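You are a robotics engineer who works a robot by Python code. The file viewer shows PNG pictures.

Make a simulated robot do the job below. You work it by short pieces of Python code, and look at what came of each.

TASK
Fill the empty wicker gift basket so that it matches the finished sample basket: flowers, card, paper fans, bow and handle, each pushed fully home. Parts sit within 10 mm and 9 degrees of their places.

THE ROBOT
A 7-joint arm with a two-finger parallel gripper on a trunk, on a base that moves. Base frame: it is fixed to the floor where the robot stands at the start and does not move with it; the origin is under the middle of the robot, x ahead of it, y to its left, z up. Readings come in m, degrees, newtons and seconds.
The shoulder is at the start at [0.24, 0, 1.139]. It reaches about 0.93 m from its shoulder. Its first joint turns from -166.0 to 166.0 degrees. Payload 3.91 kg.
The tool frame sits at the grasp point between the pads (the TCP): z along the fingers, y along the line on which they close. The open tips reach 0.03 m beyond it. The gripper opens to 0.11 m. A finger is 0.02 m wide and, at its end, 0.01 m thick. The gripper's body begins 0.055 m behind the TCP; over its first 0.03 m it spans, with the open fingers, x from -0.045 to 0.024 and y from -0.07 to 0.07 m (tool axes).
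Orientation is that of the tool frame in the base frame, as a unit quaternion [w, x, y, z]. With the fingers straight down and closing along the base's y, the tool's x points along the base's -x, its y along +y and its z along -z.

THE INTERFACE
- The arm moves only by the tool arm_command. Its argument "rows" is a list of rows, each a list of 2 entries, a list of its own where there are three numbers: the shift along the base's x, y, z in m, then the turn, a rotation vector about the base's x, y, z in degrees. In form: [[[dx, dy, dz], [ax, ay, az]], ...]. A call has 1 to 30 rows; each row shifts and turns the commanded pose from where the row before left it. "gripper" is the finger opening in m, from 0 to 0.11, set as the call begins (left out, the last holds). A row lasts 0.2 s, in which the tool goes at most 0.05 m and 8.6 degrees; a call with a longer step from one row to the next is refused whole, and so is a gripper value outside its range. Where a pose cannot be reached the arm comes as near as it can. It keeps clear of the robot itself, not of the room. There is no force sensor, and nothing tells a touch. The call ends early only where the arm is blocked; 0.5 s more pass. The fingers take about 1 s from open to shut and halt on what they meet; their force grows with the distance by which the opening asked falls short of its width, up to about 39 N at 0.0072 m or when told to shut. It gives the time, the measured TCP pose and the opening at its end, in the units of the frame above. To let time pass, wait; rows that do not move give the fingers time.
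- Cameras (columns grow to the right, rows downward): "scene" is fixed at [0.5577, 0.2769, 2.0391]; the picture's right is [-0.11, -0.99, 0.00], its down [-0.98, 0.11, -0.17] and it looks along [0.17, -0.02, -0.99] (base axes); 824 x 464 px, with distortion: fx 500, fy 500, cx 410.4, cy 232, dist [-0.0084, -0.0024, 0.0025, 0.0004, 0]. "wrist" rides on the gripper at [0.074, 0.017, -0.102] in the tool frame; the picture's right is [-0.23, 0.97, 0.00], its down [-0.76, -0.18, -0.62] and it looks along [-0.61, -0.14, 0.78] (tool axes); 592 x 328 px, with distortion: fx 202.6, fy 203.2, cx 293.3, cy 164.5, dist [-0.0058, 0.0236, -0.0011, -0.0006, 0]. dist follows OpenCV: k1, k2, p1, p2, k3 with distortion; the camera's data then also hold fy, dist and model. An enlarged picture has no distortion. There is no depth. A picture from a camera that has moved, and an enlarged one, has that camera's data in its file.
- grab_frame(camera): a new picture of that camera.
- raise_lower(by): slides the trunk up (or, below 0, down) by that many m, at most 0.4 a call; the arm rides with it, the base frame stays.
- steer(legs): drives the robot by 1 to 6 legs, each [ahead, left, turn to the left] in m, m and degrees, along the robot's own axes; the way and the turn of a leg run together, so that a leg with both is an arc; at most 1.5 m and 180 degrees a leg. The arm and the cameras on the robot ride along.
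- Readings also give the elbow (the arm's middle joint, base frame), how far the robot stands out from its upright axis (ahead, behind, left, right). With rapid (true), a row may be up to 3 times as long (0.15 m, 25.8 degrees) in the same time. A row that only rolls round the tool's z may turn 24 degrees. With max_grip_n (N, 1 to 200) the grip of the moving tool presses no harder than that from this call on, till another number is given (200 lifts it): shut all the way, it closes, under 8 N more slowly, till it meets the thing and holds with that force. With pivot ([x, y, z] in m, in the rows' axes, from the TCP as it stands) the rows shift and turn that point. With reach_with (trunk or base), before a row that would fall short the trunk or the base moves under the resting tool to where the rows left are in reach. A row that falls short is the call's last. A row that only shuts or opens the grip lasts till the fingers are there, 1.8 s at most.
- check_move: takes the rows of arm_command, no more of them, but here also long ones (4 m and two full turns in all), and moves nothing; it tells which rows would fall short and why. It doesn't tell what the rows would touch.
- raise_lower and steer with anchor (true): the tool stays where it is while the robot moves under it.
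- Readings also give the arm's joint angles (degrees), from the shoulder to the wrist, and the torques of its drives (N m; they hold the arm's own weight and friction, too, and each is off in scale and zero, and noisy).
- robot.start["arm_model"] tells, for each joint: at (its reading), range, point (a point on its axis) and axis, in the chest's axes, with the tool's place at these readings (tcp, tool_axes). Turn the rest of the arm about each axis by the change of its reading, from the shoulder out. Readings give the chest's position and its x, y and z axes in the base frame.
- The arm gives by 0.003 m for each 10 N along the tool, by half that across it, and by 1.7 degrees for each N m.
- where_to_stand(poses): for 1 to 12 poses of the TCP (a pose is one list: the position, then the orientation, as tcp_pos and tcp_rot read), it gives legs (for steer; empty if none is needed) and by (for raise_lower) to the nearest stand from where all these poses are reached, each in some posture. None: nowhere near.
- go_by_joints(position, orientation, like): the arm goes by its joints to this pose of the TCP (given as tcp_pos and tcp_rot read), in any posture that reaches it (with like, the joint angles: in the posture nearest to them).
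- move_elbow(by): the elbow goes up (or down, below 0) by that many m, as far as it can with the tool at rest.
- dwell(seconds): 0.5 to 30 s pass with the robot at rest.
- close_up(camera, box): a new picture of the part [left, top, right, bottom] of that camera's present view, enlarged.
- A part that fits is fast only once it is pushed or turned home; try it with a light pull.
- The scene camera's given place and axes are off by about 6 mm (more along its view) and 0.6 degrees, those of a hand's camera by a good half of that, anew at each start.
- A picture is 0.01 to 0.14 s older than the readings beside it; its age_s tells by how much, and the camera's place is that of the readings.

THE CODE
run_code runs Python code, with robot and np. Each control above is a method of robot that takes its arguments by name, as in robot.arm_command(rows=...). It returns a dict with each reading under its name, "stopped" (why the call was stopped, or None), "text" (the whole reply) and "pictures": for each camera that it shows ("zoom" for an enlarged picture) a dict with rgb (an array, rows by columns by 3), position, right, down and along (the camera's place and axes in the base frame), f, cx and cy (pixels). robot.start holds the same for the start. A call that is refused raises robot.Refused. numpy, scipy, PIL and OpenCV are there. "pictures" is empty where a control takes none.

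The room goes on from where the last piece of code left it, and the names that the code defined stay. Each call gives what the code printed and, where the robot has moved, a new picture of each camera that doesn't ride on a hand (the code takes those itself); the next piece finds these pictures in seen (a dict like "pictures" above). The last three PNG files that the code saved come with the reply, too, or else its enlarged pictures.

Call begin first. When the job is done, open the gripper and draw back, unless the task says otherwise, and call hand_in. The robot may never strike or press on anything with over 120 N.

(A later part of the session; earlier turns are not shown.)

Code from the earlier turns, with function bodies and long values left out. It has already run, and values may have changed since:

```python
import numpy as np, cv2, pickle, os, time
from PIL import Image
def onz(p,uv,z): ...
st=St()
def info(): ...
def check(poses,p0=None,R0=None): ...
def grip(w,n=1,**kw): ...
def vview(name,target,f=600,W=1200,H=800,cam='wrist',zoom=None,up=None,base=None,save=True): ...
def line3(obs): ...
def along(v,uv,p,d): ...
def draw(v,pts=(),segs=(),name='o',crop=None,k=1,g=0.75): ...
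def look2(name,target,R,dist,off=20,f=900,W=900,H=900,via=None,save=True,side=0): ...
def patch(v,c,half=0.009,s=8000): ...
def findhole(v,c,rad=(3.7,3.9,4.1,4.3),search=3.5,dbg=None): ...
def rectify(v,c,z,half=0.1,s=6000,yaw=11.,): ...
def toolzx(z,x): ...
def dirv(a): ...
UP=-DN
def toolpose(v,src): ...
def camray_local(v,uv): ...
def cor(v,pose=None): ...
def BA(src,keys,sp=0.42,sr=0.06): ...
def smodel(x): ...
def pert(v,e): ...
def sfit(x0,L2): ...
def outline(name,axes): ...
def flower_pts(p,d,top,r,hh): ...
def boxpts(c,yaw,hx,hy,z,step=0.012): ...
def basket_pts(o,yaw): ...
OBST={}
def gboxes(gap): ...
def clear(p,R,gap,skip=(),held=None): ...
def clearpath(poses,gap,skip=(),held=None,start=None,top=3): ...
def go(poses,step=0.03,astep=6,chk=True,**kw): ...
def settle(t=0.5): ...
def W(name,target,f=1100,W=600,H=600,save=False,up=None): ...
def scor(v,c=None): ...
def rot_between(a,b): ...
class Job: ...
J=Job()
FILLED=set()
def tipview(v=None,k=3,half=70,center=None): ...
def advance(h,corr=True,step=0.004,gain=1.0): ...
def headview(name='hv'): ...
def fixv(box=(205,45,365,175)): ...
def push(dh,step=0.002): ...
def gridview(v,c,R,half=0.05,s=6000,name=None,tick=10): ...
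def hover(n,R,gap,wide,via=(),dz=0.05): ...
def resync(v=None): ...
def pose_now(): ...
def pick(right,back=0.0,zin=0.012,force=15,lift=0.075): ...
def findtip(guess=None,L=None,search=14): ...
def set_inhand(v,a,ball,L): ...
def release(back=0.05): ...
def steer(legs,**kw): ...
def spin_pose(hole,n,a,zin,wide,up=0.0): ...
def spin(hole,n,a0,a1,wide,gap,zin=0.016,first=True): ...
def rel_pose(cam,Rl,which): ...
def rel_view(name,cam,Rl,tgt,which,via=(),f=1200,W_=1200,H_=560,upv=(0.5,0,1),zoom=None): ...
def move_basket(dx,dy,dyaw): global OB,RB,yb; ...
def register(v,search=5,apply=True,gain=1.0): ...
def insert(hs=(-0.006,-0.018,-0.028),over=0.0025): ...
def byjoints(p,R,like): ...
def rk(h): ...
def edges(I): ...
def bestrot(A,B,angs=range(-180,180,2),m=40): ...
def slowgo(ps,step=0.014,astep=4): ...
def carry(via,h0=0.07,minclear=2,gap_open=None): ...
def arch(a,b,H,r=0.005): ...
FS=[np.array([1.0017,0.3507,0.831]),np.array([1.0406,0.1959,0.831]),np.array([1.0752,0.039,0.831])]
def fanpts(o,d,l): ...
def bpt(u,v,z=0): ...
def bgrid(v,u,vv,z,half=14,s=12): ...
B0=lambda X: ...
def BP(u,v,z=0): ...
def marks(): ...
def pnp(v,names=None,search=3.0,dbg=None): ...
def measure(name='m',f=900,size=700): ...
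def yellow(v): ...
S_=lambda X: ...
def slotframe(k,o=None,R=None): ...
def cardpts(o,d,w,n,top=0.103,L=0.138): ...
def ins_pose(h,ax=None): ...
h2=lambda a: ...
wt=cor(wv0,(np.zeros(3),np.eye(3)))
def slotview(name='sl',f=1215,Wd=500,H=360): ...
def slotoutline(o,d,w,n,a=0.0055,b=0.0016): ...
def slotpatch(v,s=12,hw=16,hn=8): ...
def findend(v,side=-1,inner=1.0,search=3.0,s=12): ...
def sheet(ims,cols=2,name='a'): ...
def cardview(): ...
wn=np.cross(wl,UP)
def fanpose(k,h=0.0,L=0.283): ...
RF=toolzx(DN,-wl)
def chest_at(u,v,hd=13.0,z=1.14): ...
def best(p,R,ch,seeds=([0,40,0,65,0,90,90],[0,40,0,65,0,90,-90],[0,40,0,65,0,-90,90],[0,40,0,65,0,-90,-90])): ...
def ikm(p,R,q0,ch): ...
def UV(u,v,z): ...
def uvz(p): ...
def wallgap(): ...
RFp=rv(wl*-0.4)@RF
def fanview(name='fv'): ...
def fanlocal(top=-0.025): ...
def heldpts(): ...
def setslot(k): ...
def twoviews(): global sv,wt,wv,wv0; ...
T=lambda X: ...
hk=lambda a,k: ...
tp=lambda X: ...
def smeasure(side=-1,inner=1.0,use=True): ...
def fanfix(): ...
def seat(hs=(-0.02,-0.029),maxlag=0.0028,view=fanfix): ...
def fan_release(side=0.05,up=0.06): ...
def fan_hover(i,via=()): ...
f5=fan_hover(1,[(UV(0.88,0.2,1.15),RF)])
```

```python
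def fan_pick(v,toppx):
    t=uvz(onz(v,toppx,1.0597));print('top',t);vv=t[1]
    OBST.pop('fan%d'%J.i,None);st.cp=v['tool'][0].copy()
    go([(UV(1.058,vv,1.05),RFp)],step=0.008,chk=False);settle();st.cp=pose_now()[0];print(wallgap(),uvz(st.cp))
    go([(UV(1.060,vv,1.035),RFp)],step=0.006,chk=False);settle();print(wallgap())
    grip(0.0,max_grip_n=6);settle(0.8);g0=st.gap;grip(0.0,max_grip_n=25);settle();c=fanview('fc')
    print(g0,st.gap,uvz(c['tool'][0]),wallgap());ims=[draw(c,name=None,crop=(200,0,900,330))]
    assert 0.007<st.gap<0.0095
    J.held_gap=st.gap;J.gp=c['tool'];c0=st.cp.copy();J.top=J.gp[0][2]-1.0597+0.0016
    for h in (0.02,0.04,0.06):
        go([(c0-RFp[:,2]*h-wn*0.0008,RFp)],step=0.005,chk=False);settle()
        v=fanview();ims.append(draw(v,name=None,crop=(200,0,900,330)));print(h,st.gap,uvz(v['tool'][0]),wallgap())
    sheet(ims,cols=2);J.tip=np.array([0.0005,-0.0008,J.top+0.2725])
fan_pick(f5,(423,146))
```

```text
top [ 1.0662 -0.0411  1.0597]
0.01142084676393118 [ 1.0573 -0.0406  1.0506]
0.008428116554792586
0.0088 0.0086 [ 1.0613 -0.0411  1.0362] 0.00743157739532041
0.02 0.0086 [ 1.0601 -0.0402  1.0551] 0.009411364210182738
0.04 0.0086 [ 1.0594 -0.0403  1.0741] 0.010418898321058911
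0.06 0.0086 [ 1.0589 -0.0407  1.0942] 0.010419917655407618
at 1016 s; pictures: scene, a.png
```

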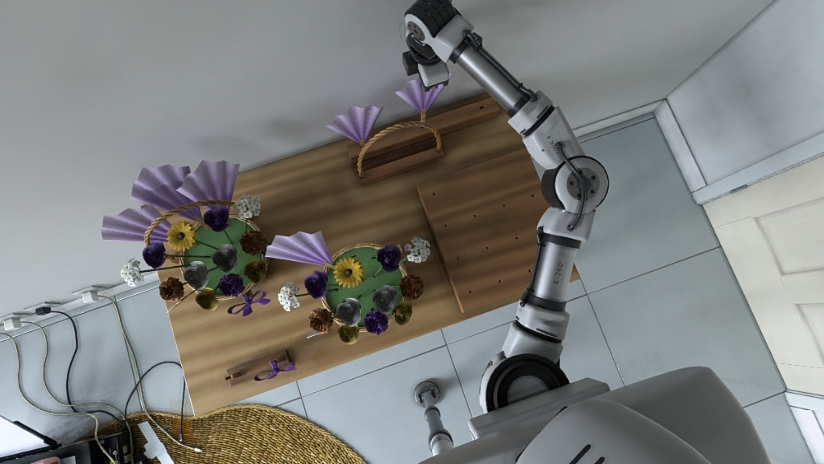

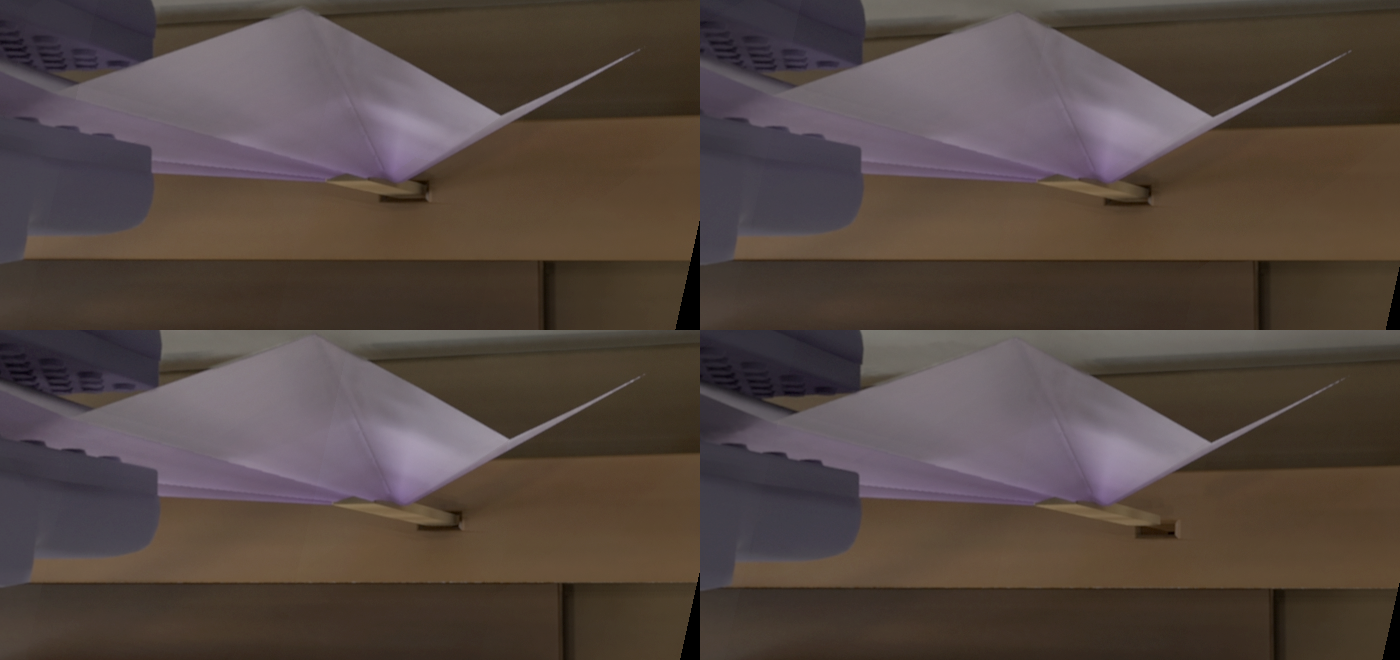

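```python
setslot('fC');tp=lambda X:(X-J.Rins@J.tip,J.Rins)
ps=[(st.cp+UP*0.02-wn*0.005,RFp),(UV(1.04,-0.09,1.118),RFp),(UV(1.035,-0.17,1.118),RFp),(UV(0.90,-0.17,1.12),RF),tp(UV(0.82,0.0,0.885))]
cl=clearpath(ps,0.0084,held=heldpts());print(cl,check(ps))
print(check(ps+[tp(UV(0.835,0.10,0.898)),tp(UV(0.815,0.22,0.898)),ins_pose(0.025),ins_pose(-0.035)]))
assert cl[0][0]>10
slowgo(ps);settle();info();twoviews()
```

```text
[(23.3, 'fan0', 'held', 0), (33.5, 'rack', 'held', 4), (47.0, 'handle', 'held', 1)] every row is in reach
every row is in reach
t 1026.0 tcp [0.8957 0.2057 1.115 ] z [-0.3808 -0.0925 -0.92  ] x [ 0.2402 -0.9707 -0.0018] gap 0.0086 
 q [  45.   109.9  -87.2   84.1  125.  -112.3  -47.6] elbow [0.7319, -0.0428, 1.26] base [0.1917, 0.0639, 12.3] chest z 1.1388
at 1026 s; pictures: scene, a.png, b.png
```

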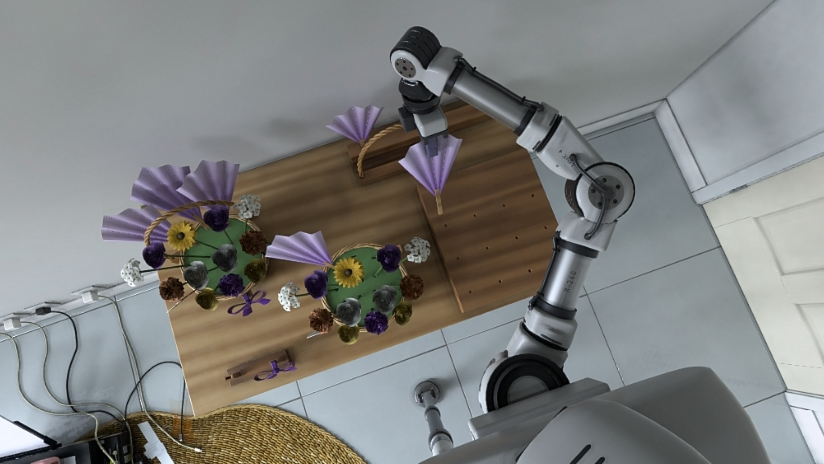

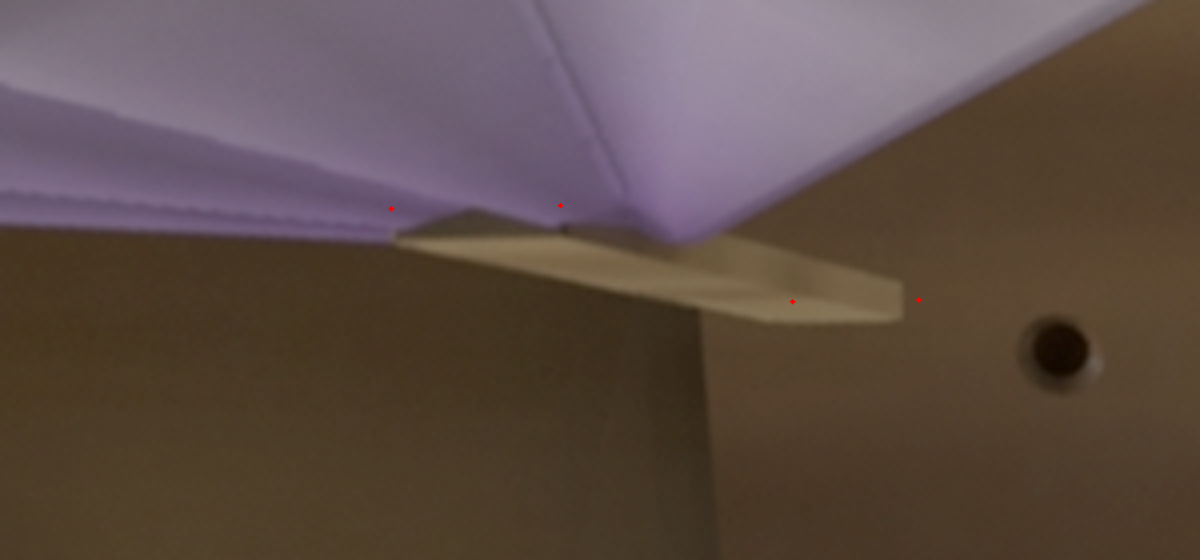

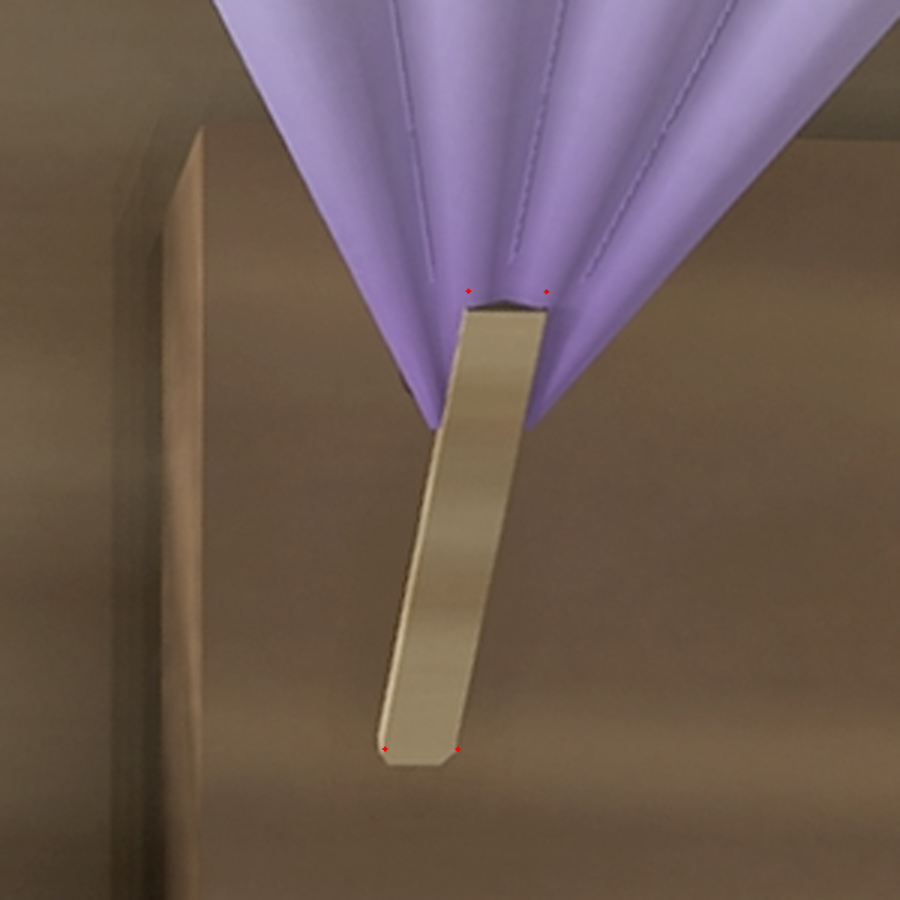

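```python
def settip(a,b,topR):
    z=J.tip[2];A=onz(wt,hk(a,4),z-0.0022);B=onz(wt,hk(b,4),z-0.0022);C=onz(wt,hk(topR,4),z-0.1)
    J.tip=np.array([(A[0]+B[0])/2-0.0049,(A[1]+B[1])/2,z]);print('tip',J.tip*1000,'stick top',(C-[0.0049,0.0013,0])*1000)
settip((902,283),(902,319),(563,237))
ps=[tp(UV(0.835,0.10,0.898)),tp(UV(0.82,0.20,0.898)),ins_pose(0.025)]
cl=clearpath(ps,0.0084,held=heldpts(),top=4);print(cl);assert cl[0][0]>5
print(clearpath([ins_pose(-0.035)],0.036,held=heldpts(),start=ps[-1],skip=['h:basket'],top=3))
slowgo(ps);settle();info()
J.bias=(J.n*0.3)/1000
ims=[smeasure()];st.cp=J.m['p']-J.soff;st.cR=J.m['R'].copy()
for h in (0.015,0.009):
    advance(h,gain=0.8);ims.append(smeasure())
sheet(ims);print(st.q)
```

```text
tip [ -0.4178  -0.594  250.6403] stick top [ -0.0659  -0.3988 150.6403]
[(13.4, 'basket', 'held', 2), (38.2, 'p_fL', 'held', 2), (49.6, 'rack', 'held', 0), (67.0, 'p_B3', 'held', 2)]
[(21.8, 'p_fL', 'tipA', 0), (52.0, 'p_B3', 'held', 0), (57.9, 'p_B4', 'held', 0)]
t 1031.5 tcp [0.8322 0.4202 1.1232] z [-0.3808 -0.0925 -0.92  ] x [ 0.2402 -0.9707 -0.0018] gap 0.0086 
 q [  18.6  110.6  -89.3   77.   130.3 -106.9  -28.3] elbow [0.7651, 0.1112, 1.267] base [0.1917, 0.0639, 12.3] chest z 1.1396
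sc 1.31 off(w,n) -0.2 -0.6 | h 25.3 lat(w,n) -0.79 1.36 ang [-0.1 -0.  -0.2] | lag 0.3 gap 8.6
sc 1.22 off(w,n) -0.7 -0.0 | h 15.9 lat(w,n) 0.89 0.69 ang [-0.  -0.  -0.1] | lag 0.9 gap 8.6
sc 1.17 off(w,n) -0.4 0.3 | h 8.2 lat(w,n) -0.50 0.55 ang [-0.  -0.1 -0.1] | lag 0.1 gap 8.6
[  19.7  109.4  -89.3   80.1  129.6 -105.1  -27. ]
at 1034 s; pictures: scene, a.png
```

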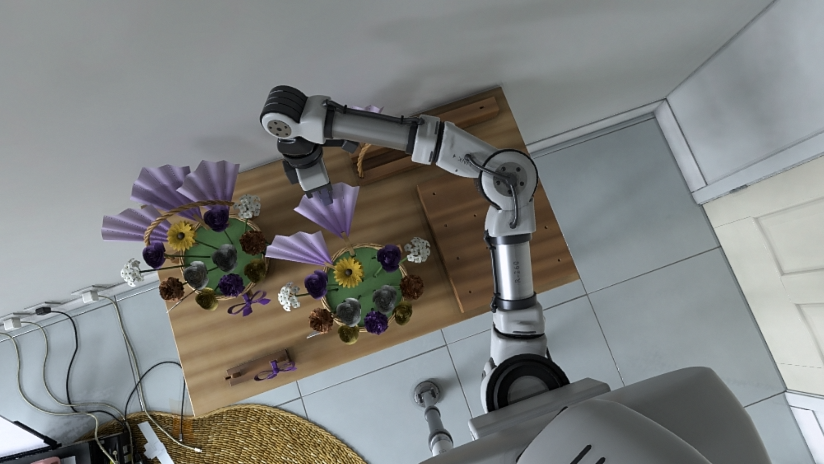

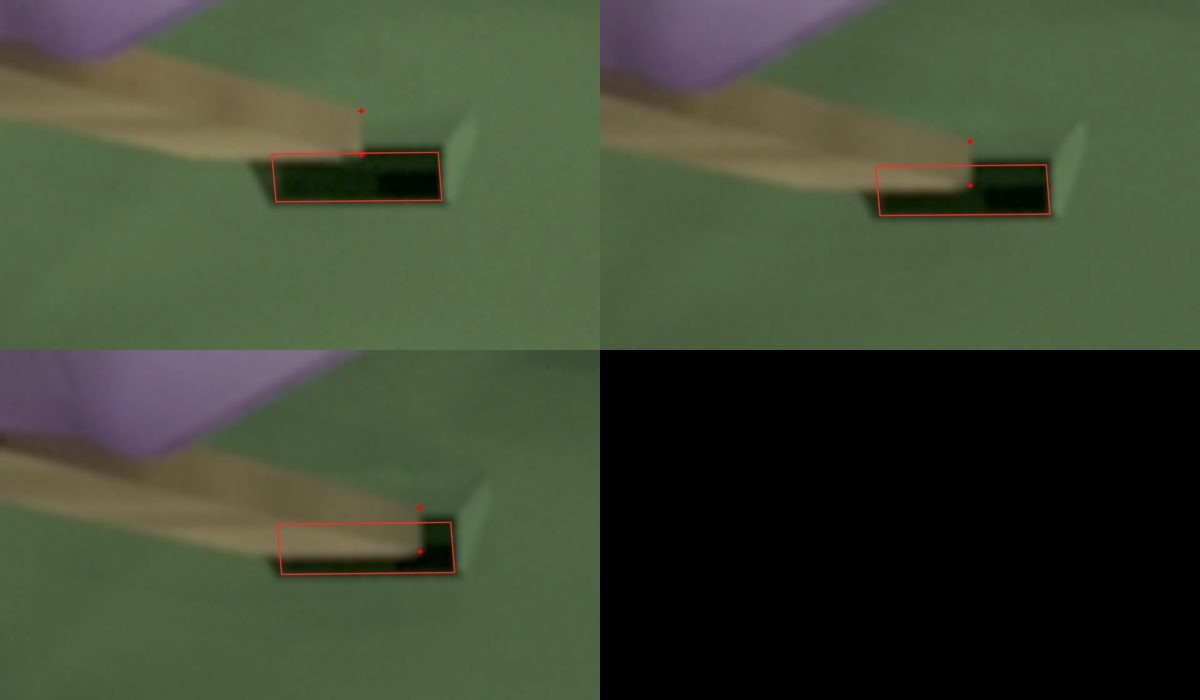

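```python
ims=[]
for h in (0.004,-0.001,-0.006,-0.012):
    advance(h,gain=0.6 if h>-0.002 else 0.15);ims.append(smeasure(inner=0.8,use=h>0));print('   tq',st.tq)
    if J.m['h']-h>0.002: print('LAG');break
    if h>0 and np.linalg.norm(J.m['lat'])>0.001: print('off');break
sheet(ims)
```

```text
sc 1.08 off(w,n) 0.3 -0.6 | h 2.7 lat(w,n) 0.34 -0.20 ang [0.  0.  0.3] | lag -1.1 gap 8.6
   tq [ 0.04 16.38  9.54 -2.64  0.4  -0.17 -0.07]
sc 0.00 off(w,n) 0.3 -0.6 | h -0.9 lat(w,n) 1.31 0.28 ang [-0.1  0.1 -0.1] | lag -1.0 gap 8.6
   tq [-0.17 15.9   9.39 -2.8   0.46 -0.28 -0.08]
sc 0.00 off(w,n) 0.3 -0.6 | h -6.9 lat(w,n) 0.73 -1.07 ang [-0.   0.  -0.1] | lag -1.9 gap 8.6
   tq [ 0.06 17.03  9.59 -2.76  0.42 -0.19 -0.05]
sc 0.00 off(w,n) 0.3 -0.6 | h -9.8 lat(w,n) 0.52 0.34 ang [-0.   0.  -0.1] | lag 0.3 gap 8.6
   tq [ 0.25 16.39  9.47 -2.9   0.37 -0.22 -0.04]
LAG
at 1039 s; pictures: scene, a.png
```

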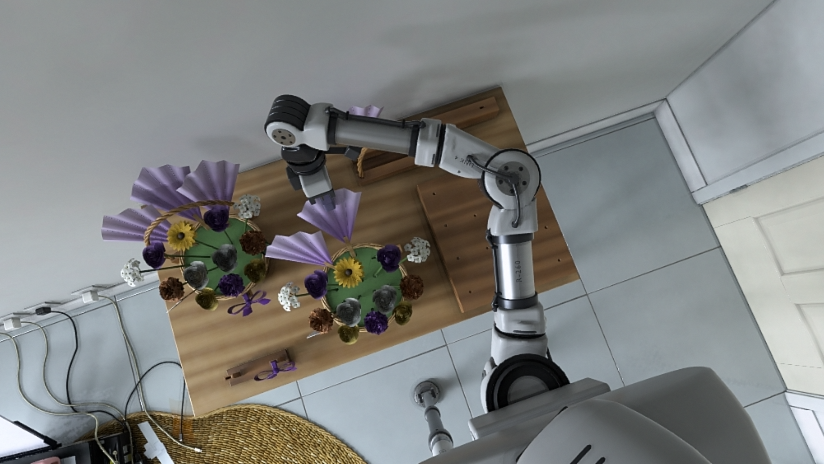

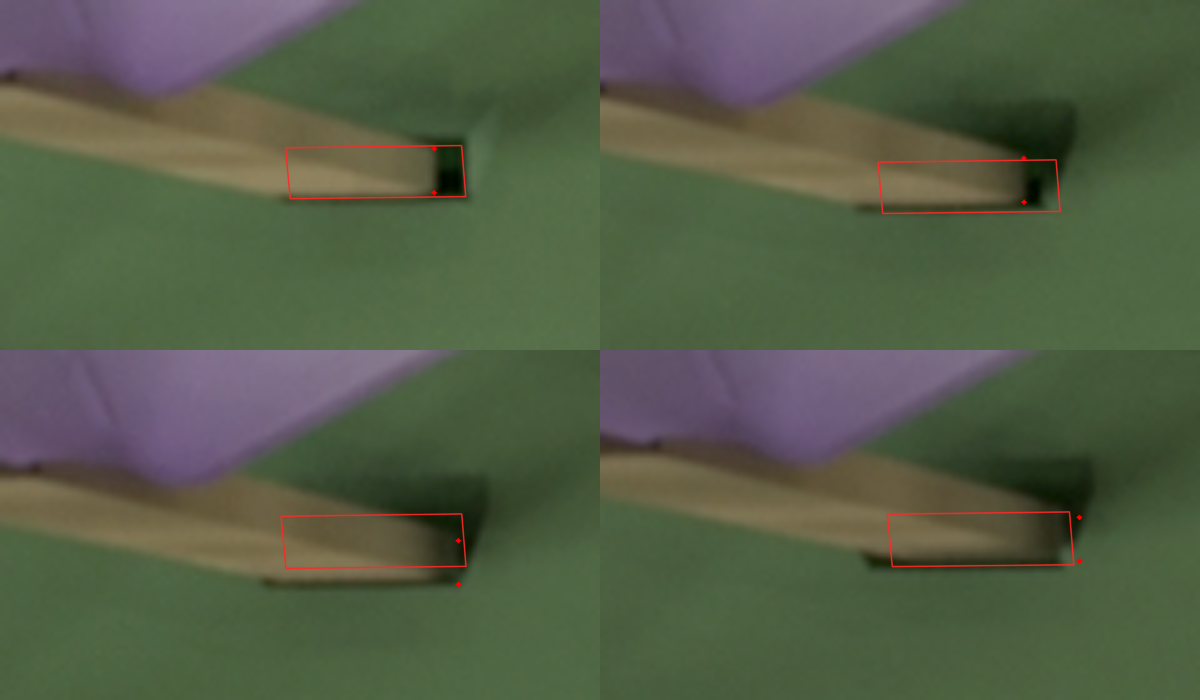

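```python
J.soff=(-J.w*0.3-J.n*0.3)/1000
seat()
```

```text
sc 0.00 off(w,n) -0.3 -0.3 | h -20.8 lat(w,n) -0.02 -0.02 ang [-0.1  0.  -0.1] | lag -0.5 gap 8.6
   tq [-0.05 16.33  9.46 -2.52  0.44 -0.28 -0.05]
sc 0.00 off(w,n) -0.3 -0.3 | h -28.3 lat(w,n) -0.08 -0.03 ang [ 0.  -0.1 -0.1] | lag 0.2 gap 8.6
   tq [-0.11 15.95  9.36 -2.67  0.41 -0.23 -0.1 ]
sc 0.00 off(w,n) -0.3 -0.3 | h -30.1 lat(w,n) 0.20 -0.79 ang [-0.1  0.  -0.1] | lag 1.4 gap 8.6
   tq [ 0.01 16.26  9.71 -2.25  0.52 -0.24 -0.04]
sc 0.00 off(w,n) -0.3 -0.3 | h -33.1 lat(w,n) 0.17 -0.64 ang [-0.1 -0.1 -0.1] | lag 0.4 gap 8.6
   tq [-0.06 16.84  9.74 -2.35  0.43 -0.21 -0.05]
sc 0.00 off(w,n) -0.3 -0.3 | h -33.6 lat(w,n) 0.31 0.52 ang [-0.   0.1 -0.1] | lag 2.0 gap 8.6
   tq [-0.38 14.93  9.05 -1.79  0.51 -0.15 -0.09]
sc 0.00 off(w,n) -0.3 -0.3 | h -33.6 lat(w,n) 0.38 0.50 ang [-0.   0.1 -0.1] | lag 3.9 gap 8.6
   tq [-0.82 13.97  7.19 -1.29  0.43 -0.04 -0.08]
at 1045 s; pictures: scene, a.png
```

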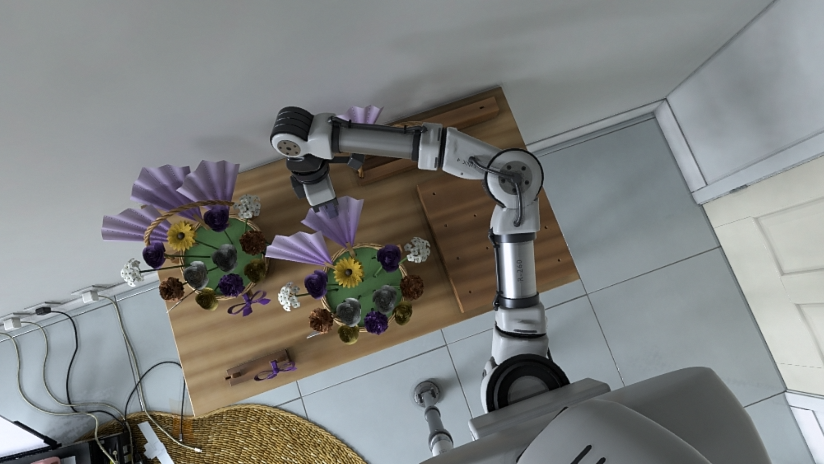

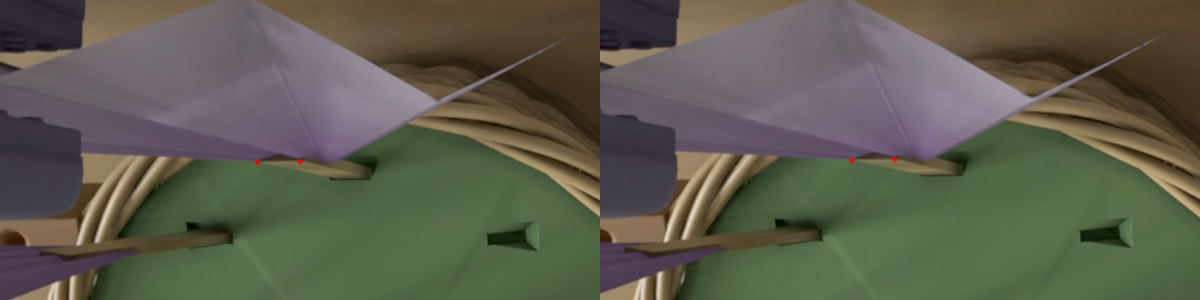

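```python
fan_release()
os.replace('a.png','b.png');Image.open('b.png').save('b.png')
f5=fan_hover(0,[(UV(0.95,0.13,1.145),RF)])
```

```text
every row is in reach
t 1050.8 tcp [0.843  0.3722 1.1265] z [-0.3793 -0.0938 -0.9205] x [ 0.2405 -0.9706 -0.0003] gap 0.0365 
 q [  25.7  111.3  -88.3   81.4  130.6 -107.3  -30.9] elbow [0.7604, 0.0708, 1.2708] base [0.1953, 0.0642, 12.0] chest z 1.1397
[(23.7, 'fan0', 'tipB', 2), (34.1, 'p_fC', 'tipA', 0), (49.8, 'handle', 'tipA', 2)]
0.03778015274905422
0.008770626479836618 [1.0569 0.1215 1.1006] [ 23.8 106.6 -88.5  65.8 104.6 -97.8 -47.3] [0.7752, 0.0782, 1.245]
at 1056 s; pictures: scene, b.png, a.png
```

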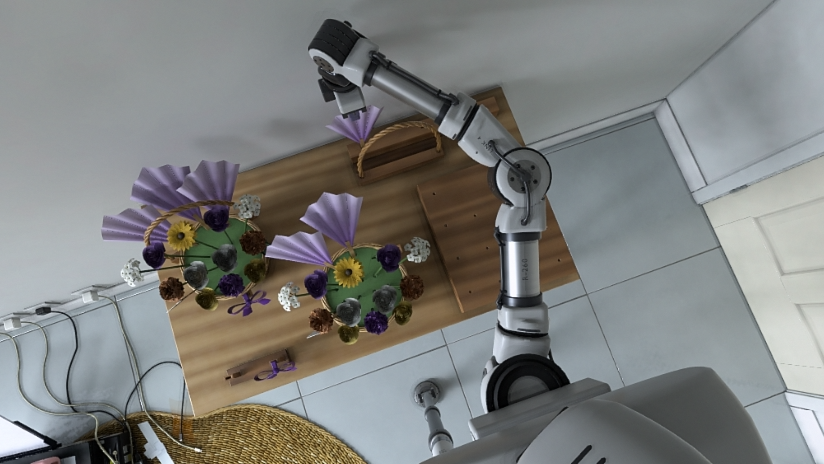

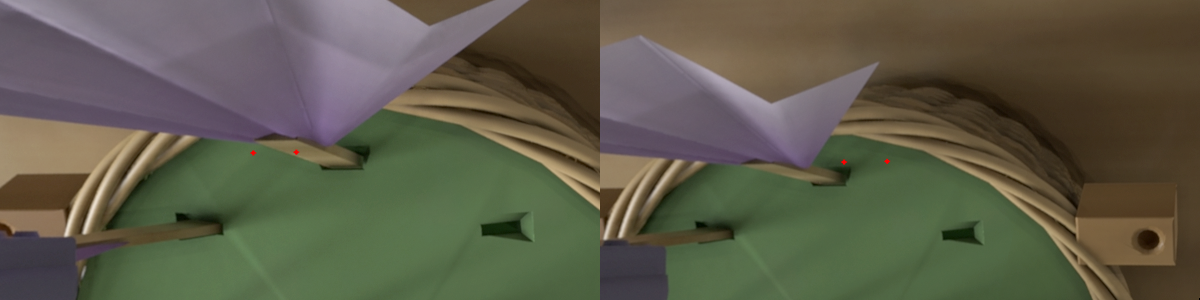

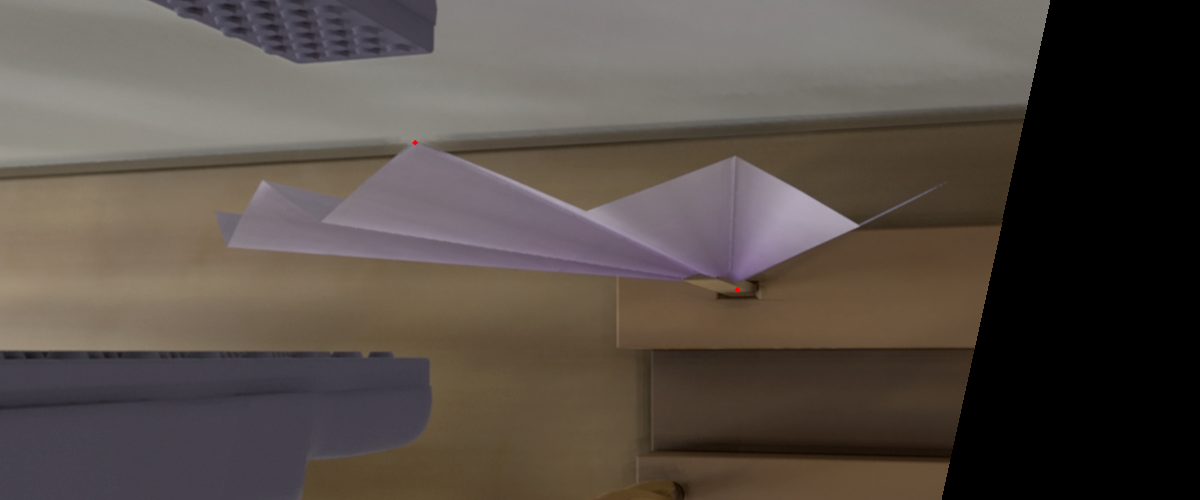

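```python
fan_pick(f5,(416,143))
```

```text
top [1.0669 0.1194 1.0597]
0.008798150268907623 [1.0572 0.1182 1.0498]
0.00580174366586883
0.0087 0.0083 [1.0602 0.1189 1.0346] 0.005802346016231752
0.02 0.0083 [1.0586 0.1192 1.0559] 0.00679488962922159
0.04 0.0083 [1.0582 0.1197 1.0749] 0.006776045263271913
0.06 0.0083 [1.0575 0.1213 1.0962] 0.007749566594151158
at 1070 s; pictures: scene, a.png
```

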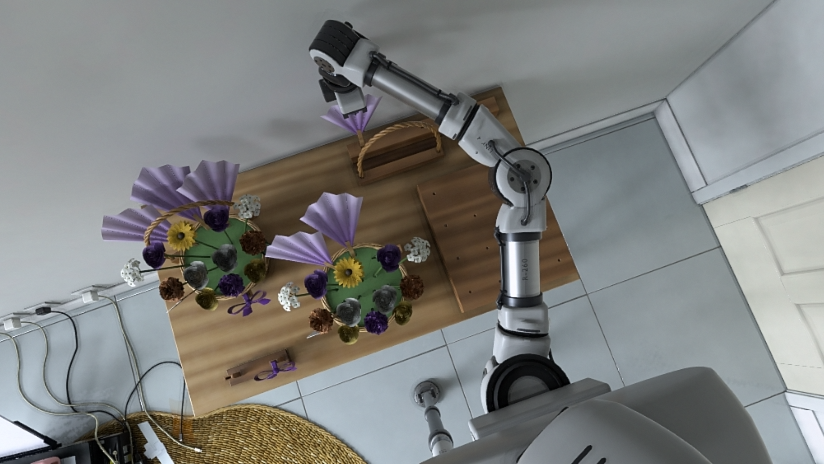

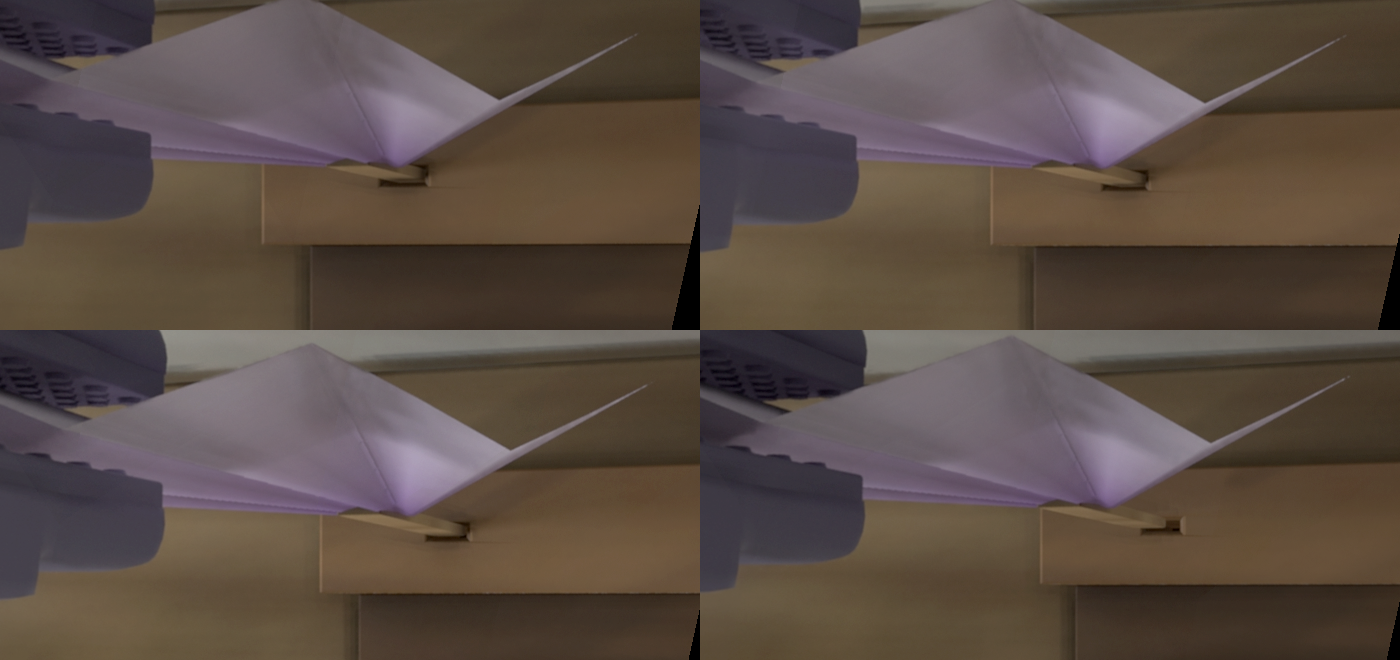

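```python
setslot('fR');tp=lambda X:(X-J.Rins@J.tip,J.Rins)
ps=[(st.cp+UP*0.02-wn*0.005,RFp),(UV(1.042,0.05,1.118),RFp),(UV(1.038,-0.17,1.118),RFp),(UV(0.90,-0.17,1.12),RF),tp(UV(0.79,0.0,0.895))]
cl=clearpath(ps,0.0084,held=heldpts());print(cl,check(ps))
ps2=[tp(UV(0.785,0.10,0.90)),ins_pose(0.025)];print(check(ps+ps2+[ins_pose(-0.035)]),clearpath(ps2,0.0084,held=heldpts(),start=ps[-1],top=4))
assert cl[0][0]>10
slowgo(ps);settle();info();twoviews()
```

```text
[(35.0, 'rack', 'held', 3), (37.7, 'handle', 'held', 2), (104.9, 'p_B5', 'held', 4)] every row is in reach
every row is in reach [(11.5, 'basket', 'held', 1), (36.8, 'p_fC', 'held', 1), (43.7, 'p_B5', 'held', 1), (44.6, 'p_B4', 'held', 1)]
t 1080.8 tcp [0.8499 0.1232 1.1251] z [-0.3212  0.2063 -0.9243] x [ 0.2237 -0.9318 -0.2857] gap 0.0083 
 q [  68.3  104.6  -76.4   99.8  129.6 -103.4  -53.8] elbow [0.6506, -0.1558, 1.243] base [0.1953, 0.0642, 12.0] chest z 1.1402
at 1081 s; pictures: scene, a.png, b.png
```

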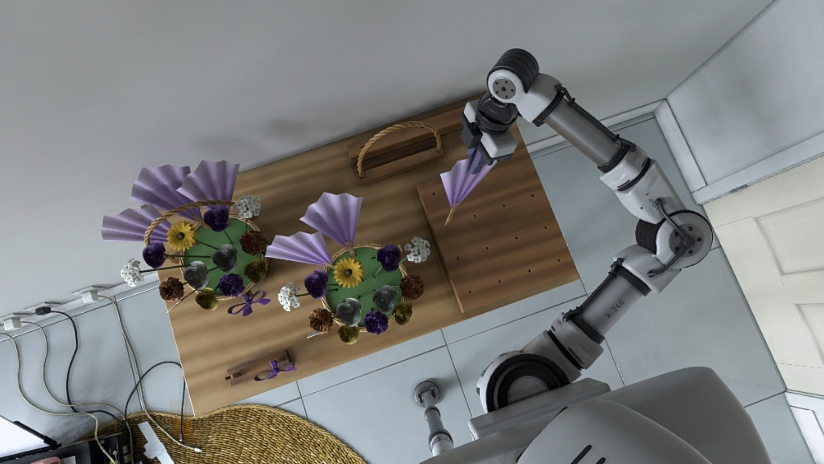

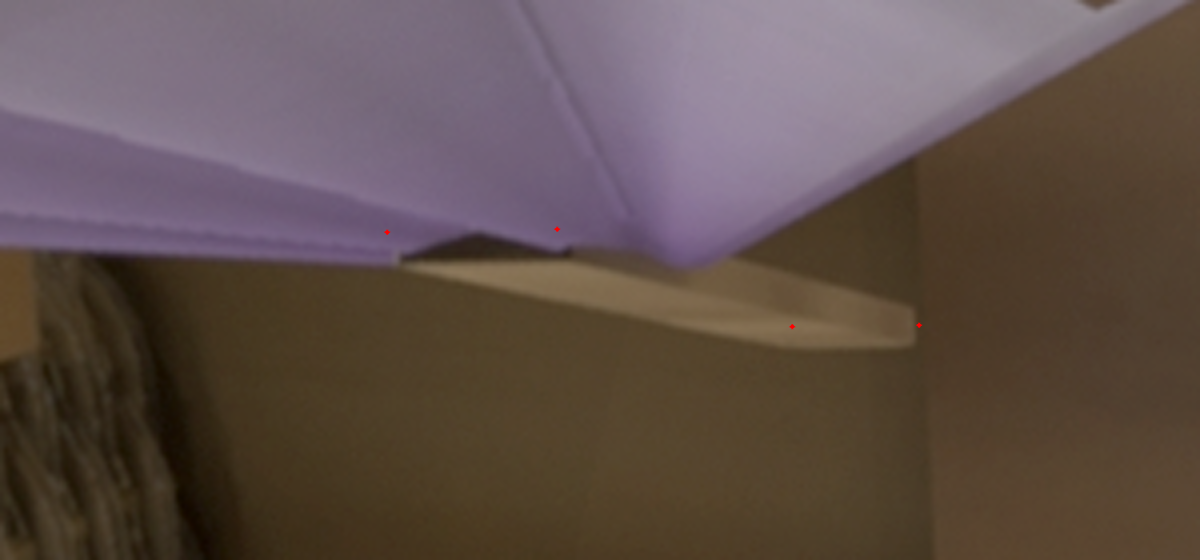

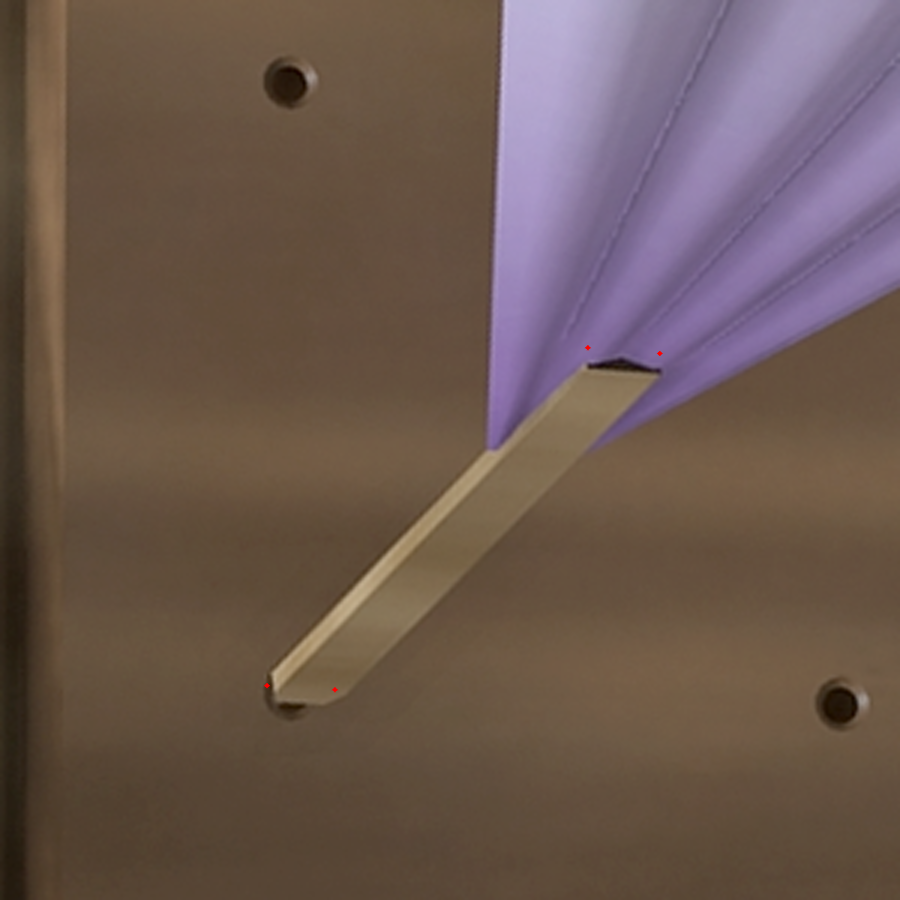

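```python
settip((914,308),(914,344),(571,260))
ps2=[tp(UV(0.785,0.10,0.90)),ins_pose(0.025)]
print(clearpath([ins_pose(-0.035)],0.036,held=heldpts(),start=ps2[-1],skip=['h:basket'],top=3))
slowgo(ps2);settle();info()
J.bias=(J.n*0.2+J.w*0.2)/1000
ims=[smeasure()];st.cp=J.m['p']-J.soff;st.cR=J.m['R'].copy()
for h in (0.015,0.009):
    advance(h,gain=0.8);ims.append(smeasure())
sheet(ims);print(st.q)
```

```text
tip [  0.4716  -0.5876 249.0497] stick top [  0.5663  -0.4286 149.0497]
[(16.5, 'p_fC', 'tipB', 0), (31.6, 'p_B4', 'tipA', 0), (38.5, 'p_B5', 'tipA', 0)]
t 1085.2 tcp [0.8033 0.2941 1.1221] z [-0.3197  0.2048 -0.9251] x [ 0.2254 -0.9319 -0.2842] gap 0.0083 
 q [ 50.6 106.3 -76.4 105.2 131.2 -92.7 -33.3] elbow [0.7181, -0.0747, 1.2534] base [0.1953, 0.0642, 12.0] chest z 1.1408
sc 0.85 off(w,n) -0.7 1.2 | h 24.4 lat(w,n) -1.20 1.46 ang [0.1 0.  0.3] | lag -0.6 gap 8.3
sc 0.91 off(w,n) -0.4 0.8 | h 17.0 lat(w,n) -0.07 -0.07 ang [-0.   0.1 -0.2] | lag 2.0 gap 8.3
sc 0.87 off(w,n) -0.2 0.8 | h 7.7 lat(w,n) 0.06 -0.15 ang [-0.   0.1 -0.2] | lag 0.6 gap 8.3
[ 50.3 105.1 -77.4 107.4 129.8 -91.1 -32.5]
at 1088 s; pictures: scene, a.png
```

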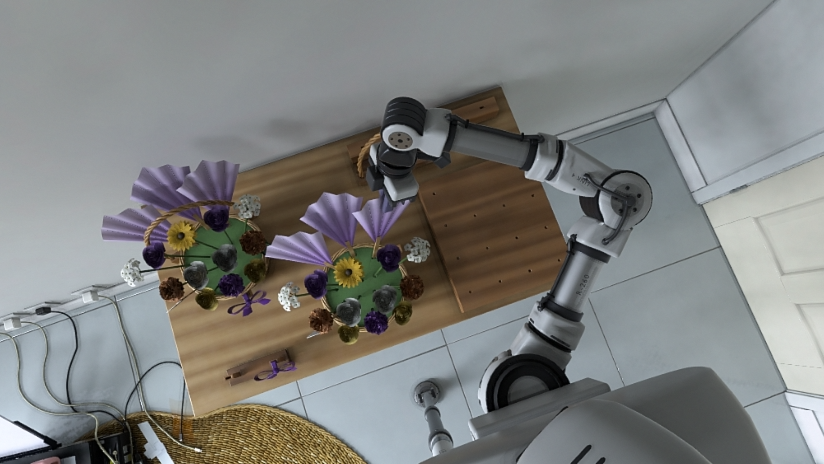

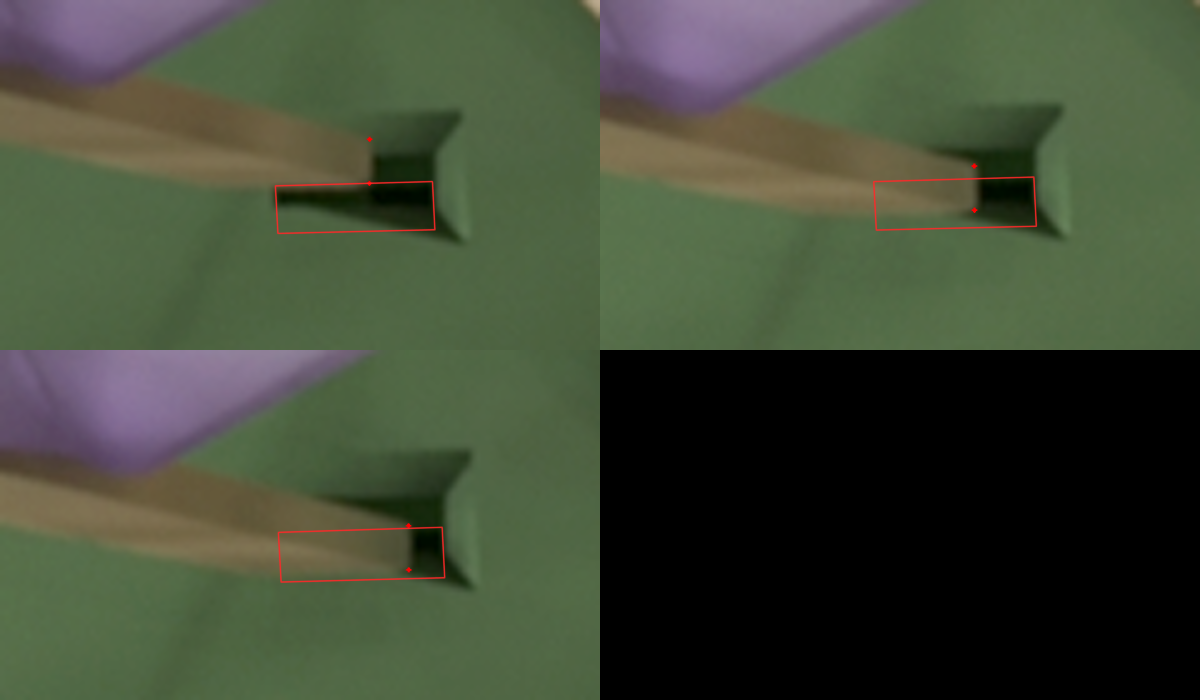

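```python
v=J.m['v'];im,gw,gn=slotpatch(v)
# true slot end in this (shifted) view: w=-5.4, n=+1.85
iw=np.argmin(abs(gw+5.4));jn=np.argmin(abs(gn-1.85))
TPL=np.log(im[jn-54:jn+54,iw-10:iw+40,1].astype('f4')+10)
findend0=findend
def findend(v,side=-1,inner=1.0,search=3.0,s=12):
    im,gw,gn=slotpatch(v,s,hn=10);L=np.log(im[...,1].astype('f4')+10)
    S=cv2.matchTemplate(L,TPL,cv2.TM_CCOEFF_NORMED);i,j=np.unravel_index(S.argmax(),S.shape)
    return gw[j+10],gn[i+54],S[i,j]
ims=[smeasure()]
for h in (0.007,0.004):
    advance(h,gain=0.8);ims.append(smeasure())
sheet(ims)
```

```text
sc 1.00 off(w,n) -0.2 -1.0 | h 7.7 lat(w,n) 0.06 -1.98 ang [-0.   0.1 -0.2] | lag 0.6 gap 8.3
sc 0.99 off(w,n) -0.6 -0.7 | h 6.7 lat(w,n) 1.27 -0.26 ang [ 0.  -0.2  0.3] | lag 0.4 gap 8.3
sc 0.99 off(w,n) 0.3 -0.7 | h 4.6 lat(w,n) 1.31 -0.41 ang [ 0.1 -0.2  0.2] | lag 1.0 gap 8.3
at 1090 s; pictures: scene, a.png
```

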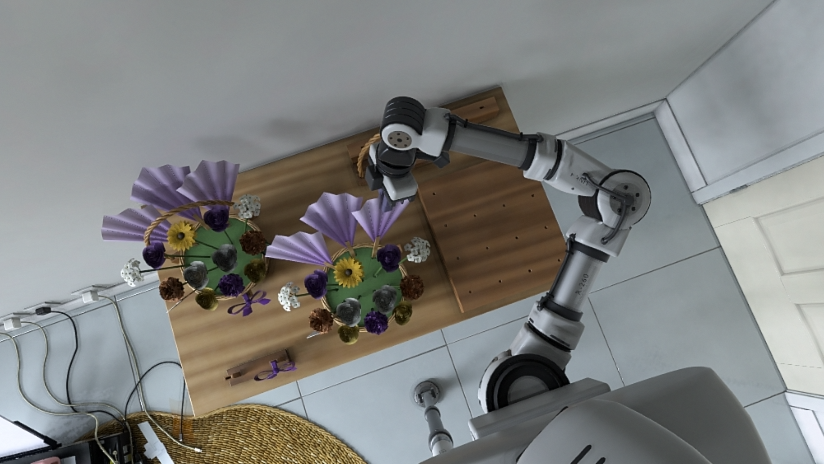

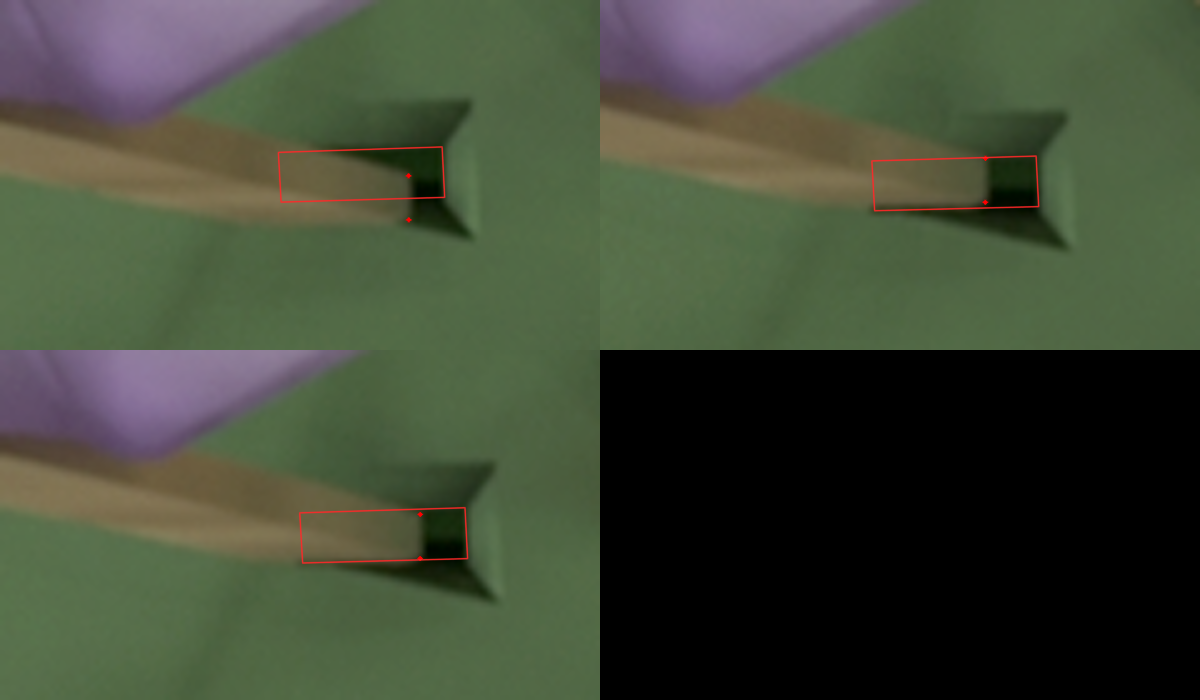

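```python
ims=[]
for h in (0.003,0.001):
    advance(h,gain=0.8);ims.append(smeasure())
    if np.linalg.norm(J.m['lat'])<0.0005: break
sheet(ims)
```

```text
sc 0.90 off(w,n) 0.1 -0.2 | h 3.5 lat(w,n) -1.58 0.90 ang [ 0.1  0.3 -0.4] | lag 1.5 gap 8.3
sc 0.95 off(w,n) -1.4 -0.0 | h 1.5 lat(w,n) 0.15 -0.25 ang [-0.  -0.3  0.2] | lag 2.0 gap 8.3
at 1092 s; pictures: scene, a.png
```

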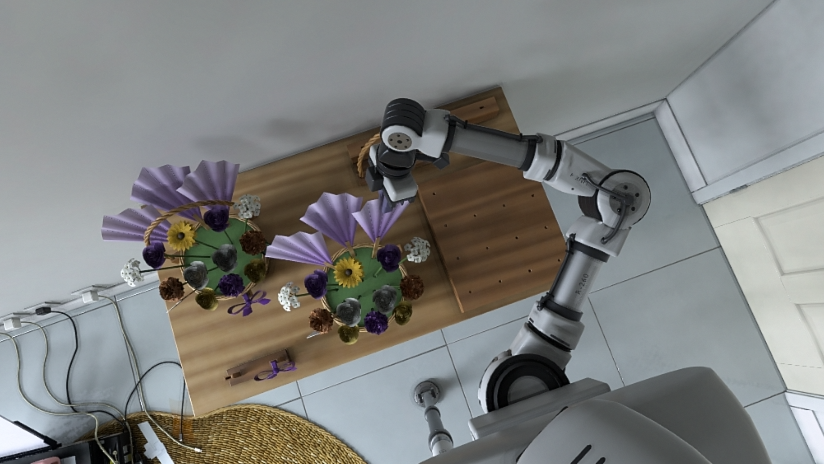

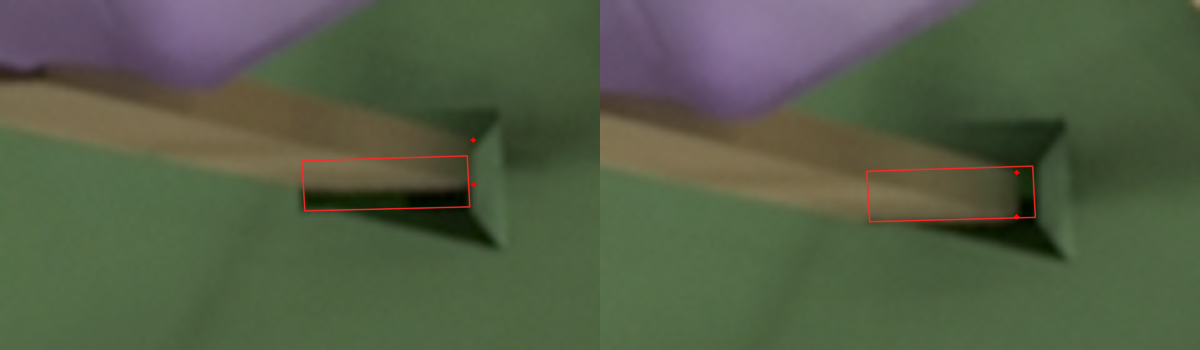

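```python
ims=[];o,d=J.ax;print(st.tq)
for k,dh in enumerate((0.004,0.004,0.005)):
    go([(st.cp-d*dh+(J.n*0.0003 if k==0 else 0),st.cR)],step=0.003,chk=False);settle();h0=J.m['h']
    ims.append(smeasure(use=False));print('   tq',st.tq)
    if h0-J.m['h']<dh-0.0022: print('LAG');break
sheet(ims)
```

```text
[ 0.05 13.11  9.76 -2.53  0.39  0.14 -0.08]
sc 0.00 off(w,n) -1.4 -0.0 | h -3.6 lat(w,n) -0.82 1.21 ang [-0.  -0.3  0.2] | lag 0.8 gap 8.3
   tq [ 0.   13.73  9.77 -2.6   0.39  0.15 -0.07]
sc 0.00 off(w,n) -1.4 -0.0 | h -8.5 lat(w,n) -0.48 0.74 ang [ 0.1 -0.2  0.2] | lag -0.1 gap 8.3
   tq [ 0.   13.19  9.65 -2.73  0.44  0.23 -0.04]
sc 0.00 off(w,n) -1.4 -0.0 | h -13.1 lat(w,n) -0.20 1.19 ang [-0.1 -0.2  0.3] | lag 0.4 gap 8.3
   tq [ 0.01 13.19  9.39 -2.48  0.42  0.16 -0.03]
at 1096 s; pictures: scene, a.png
```

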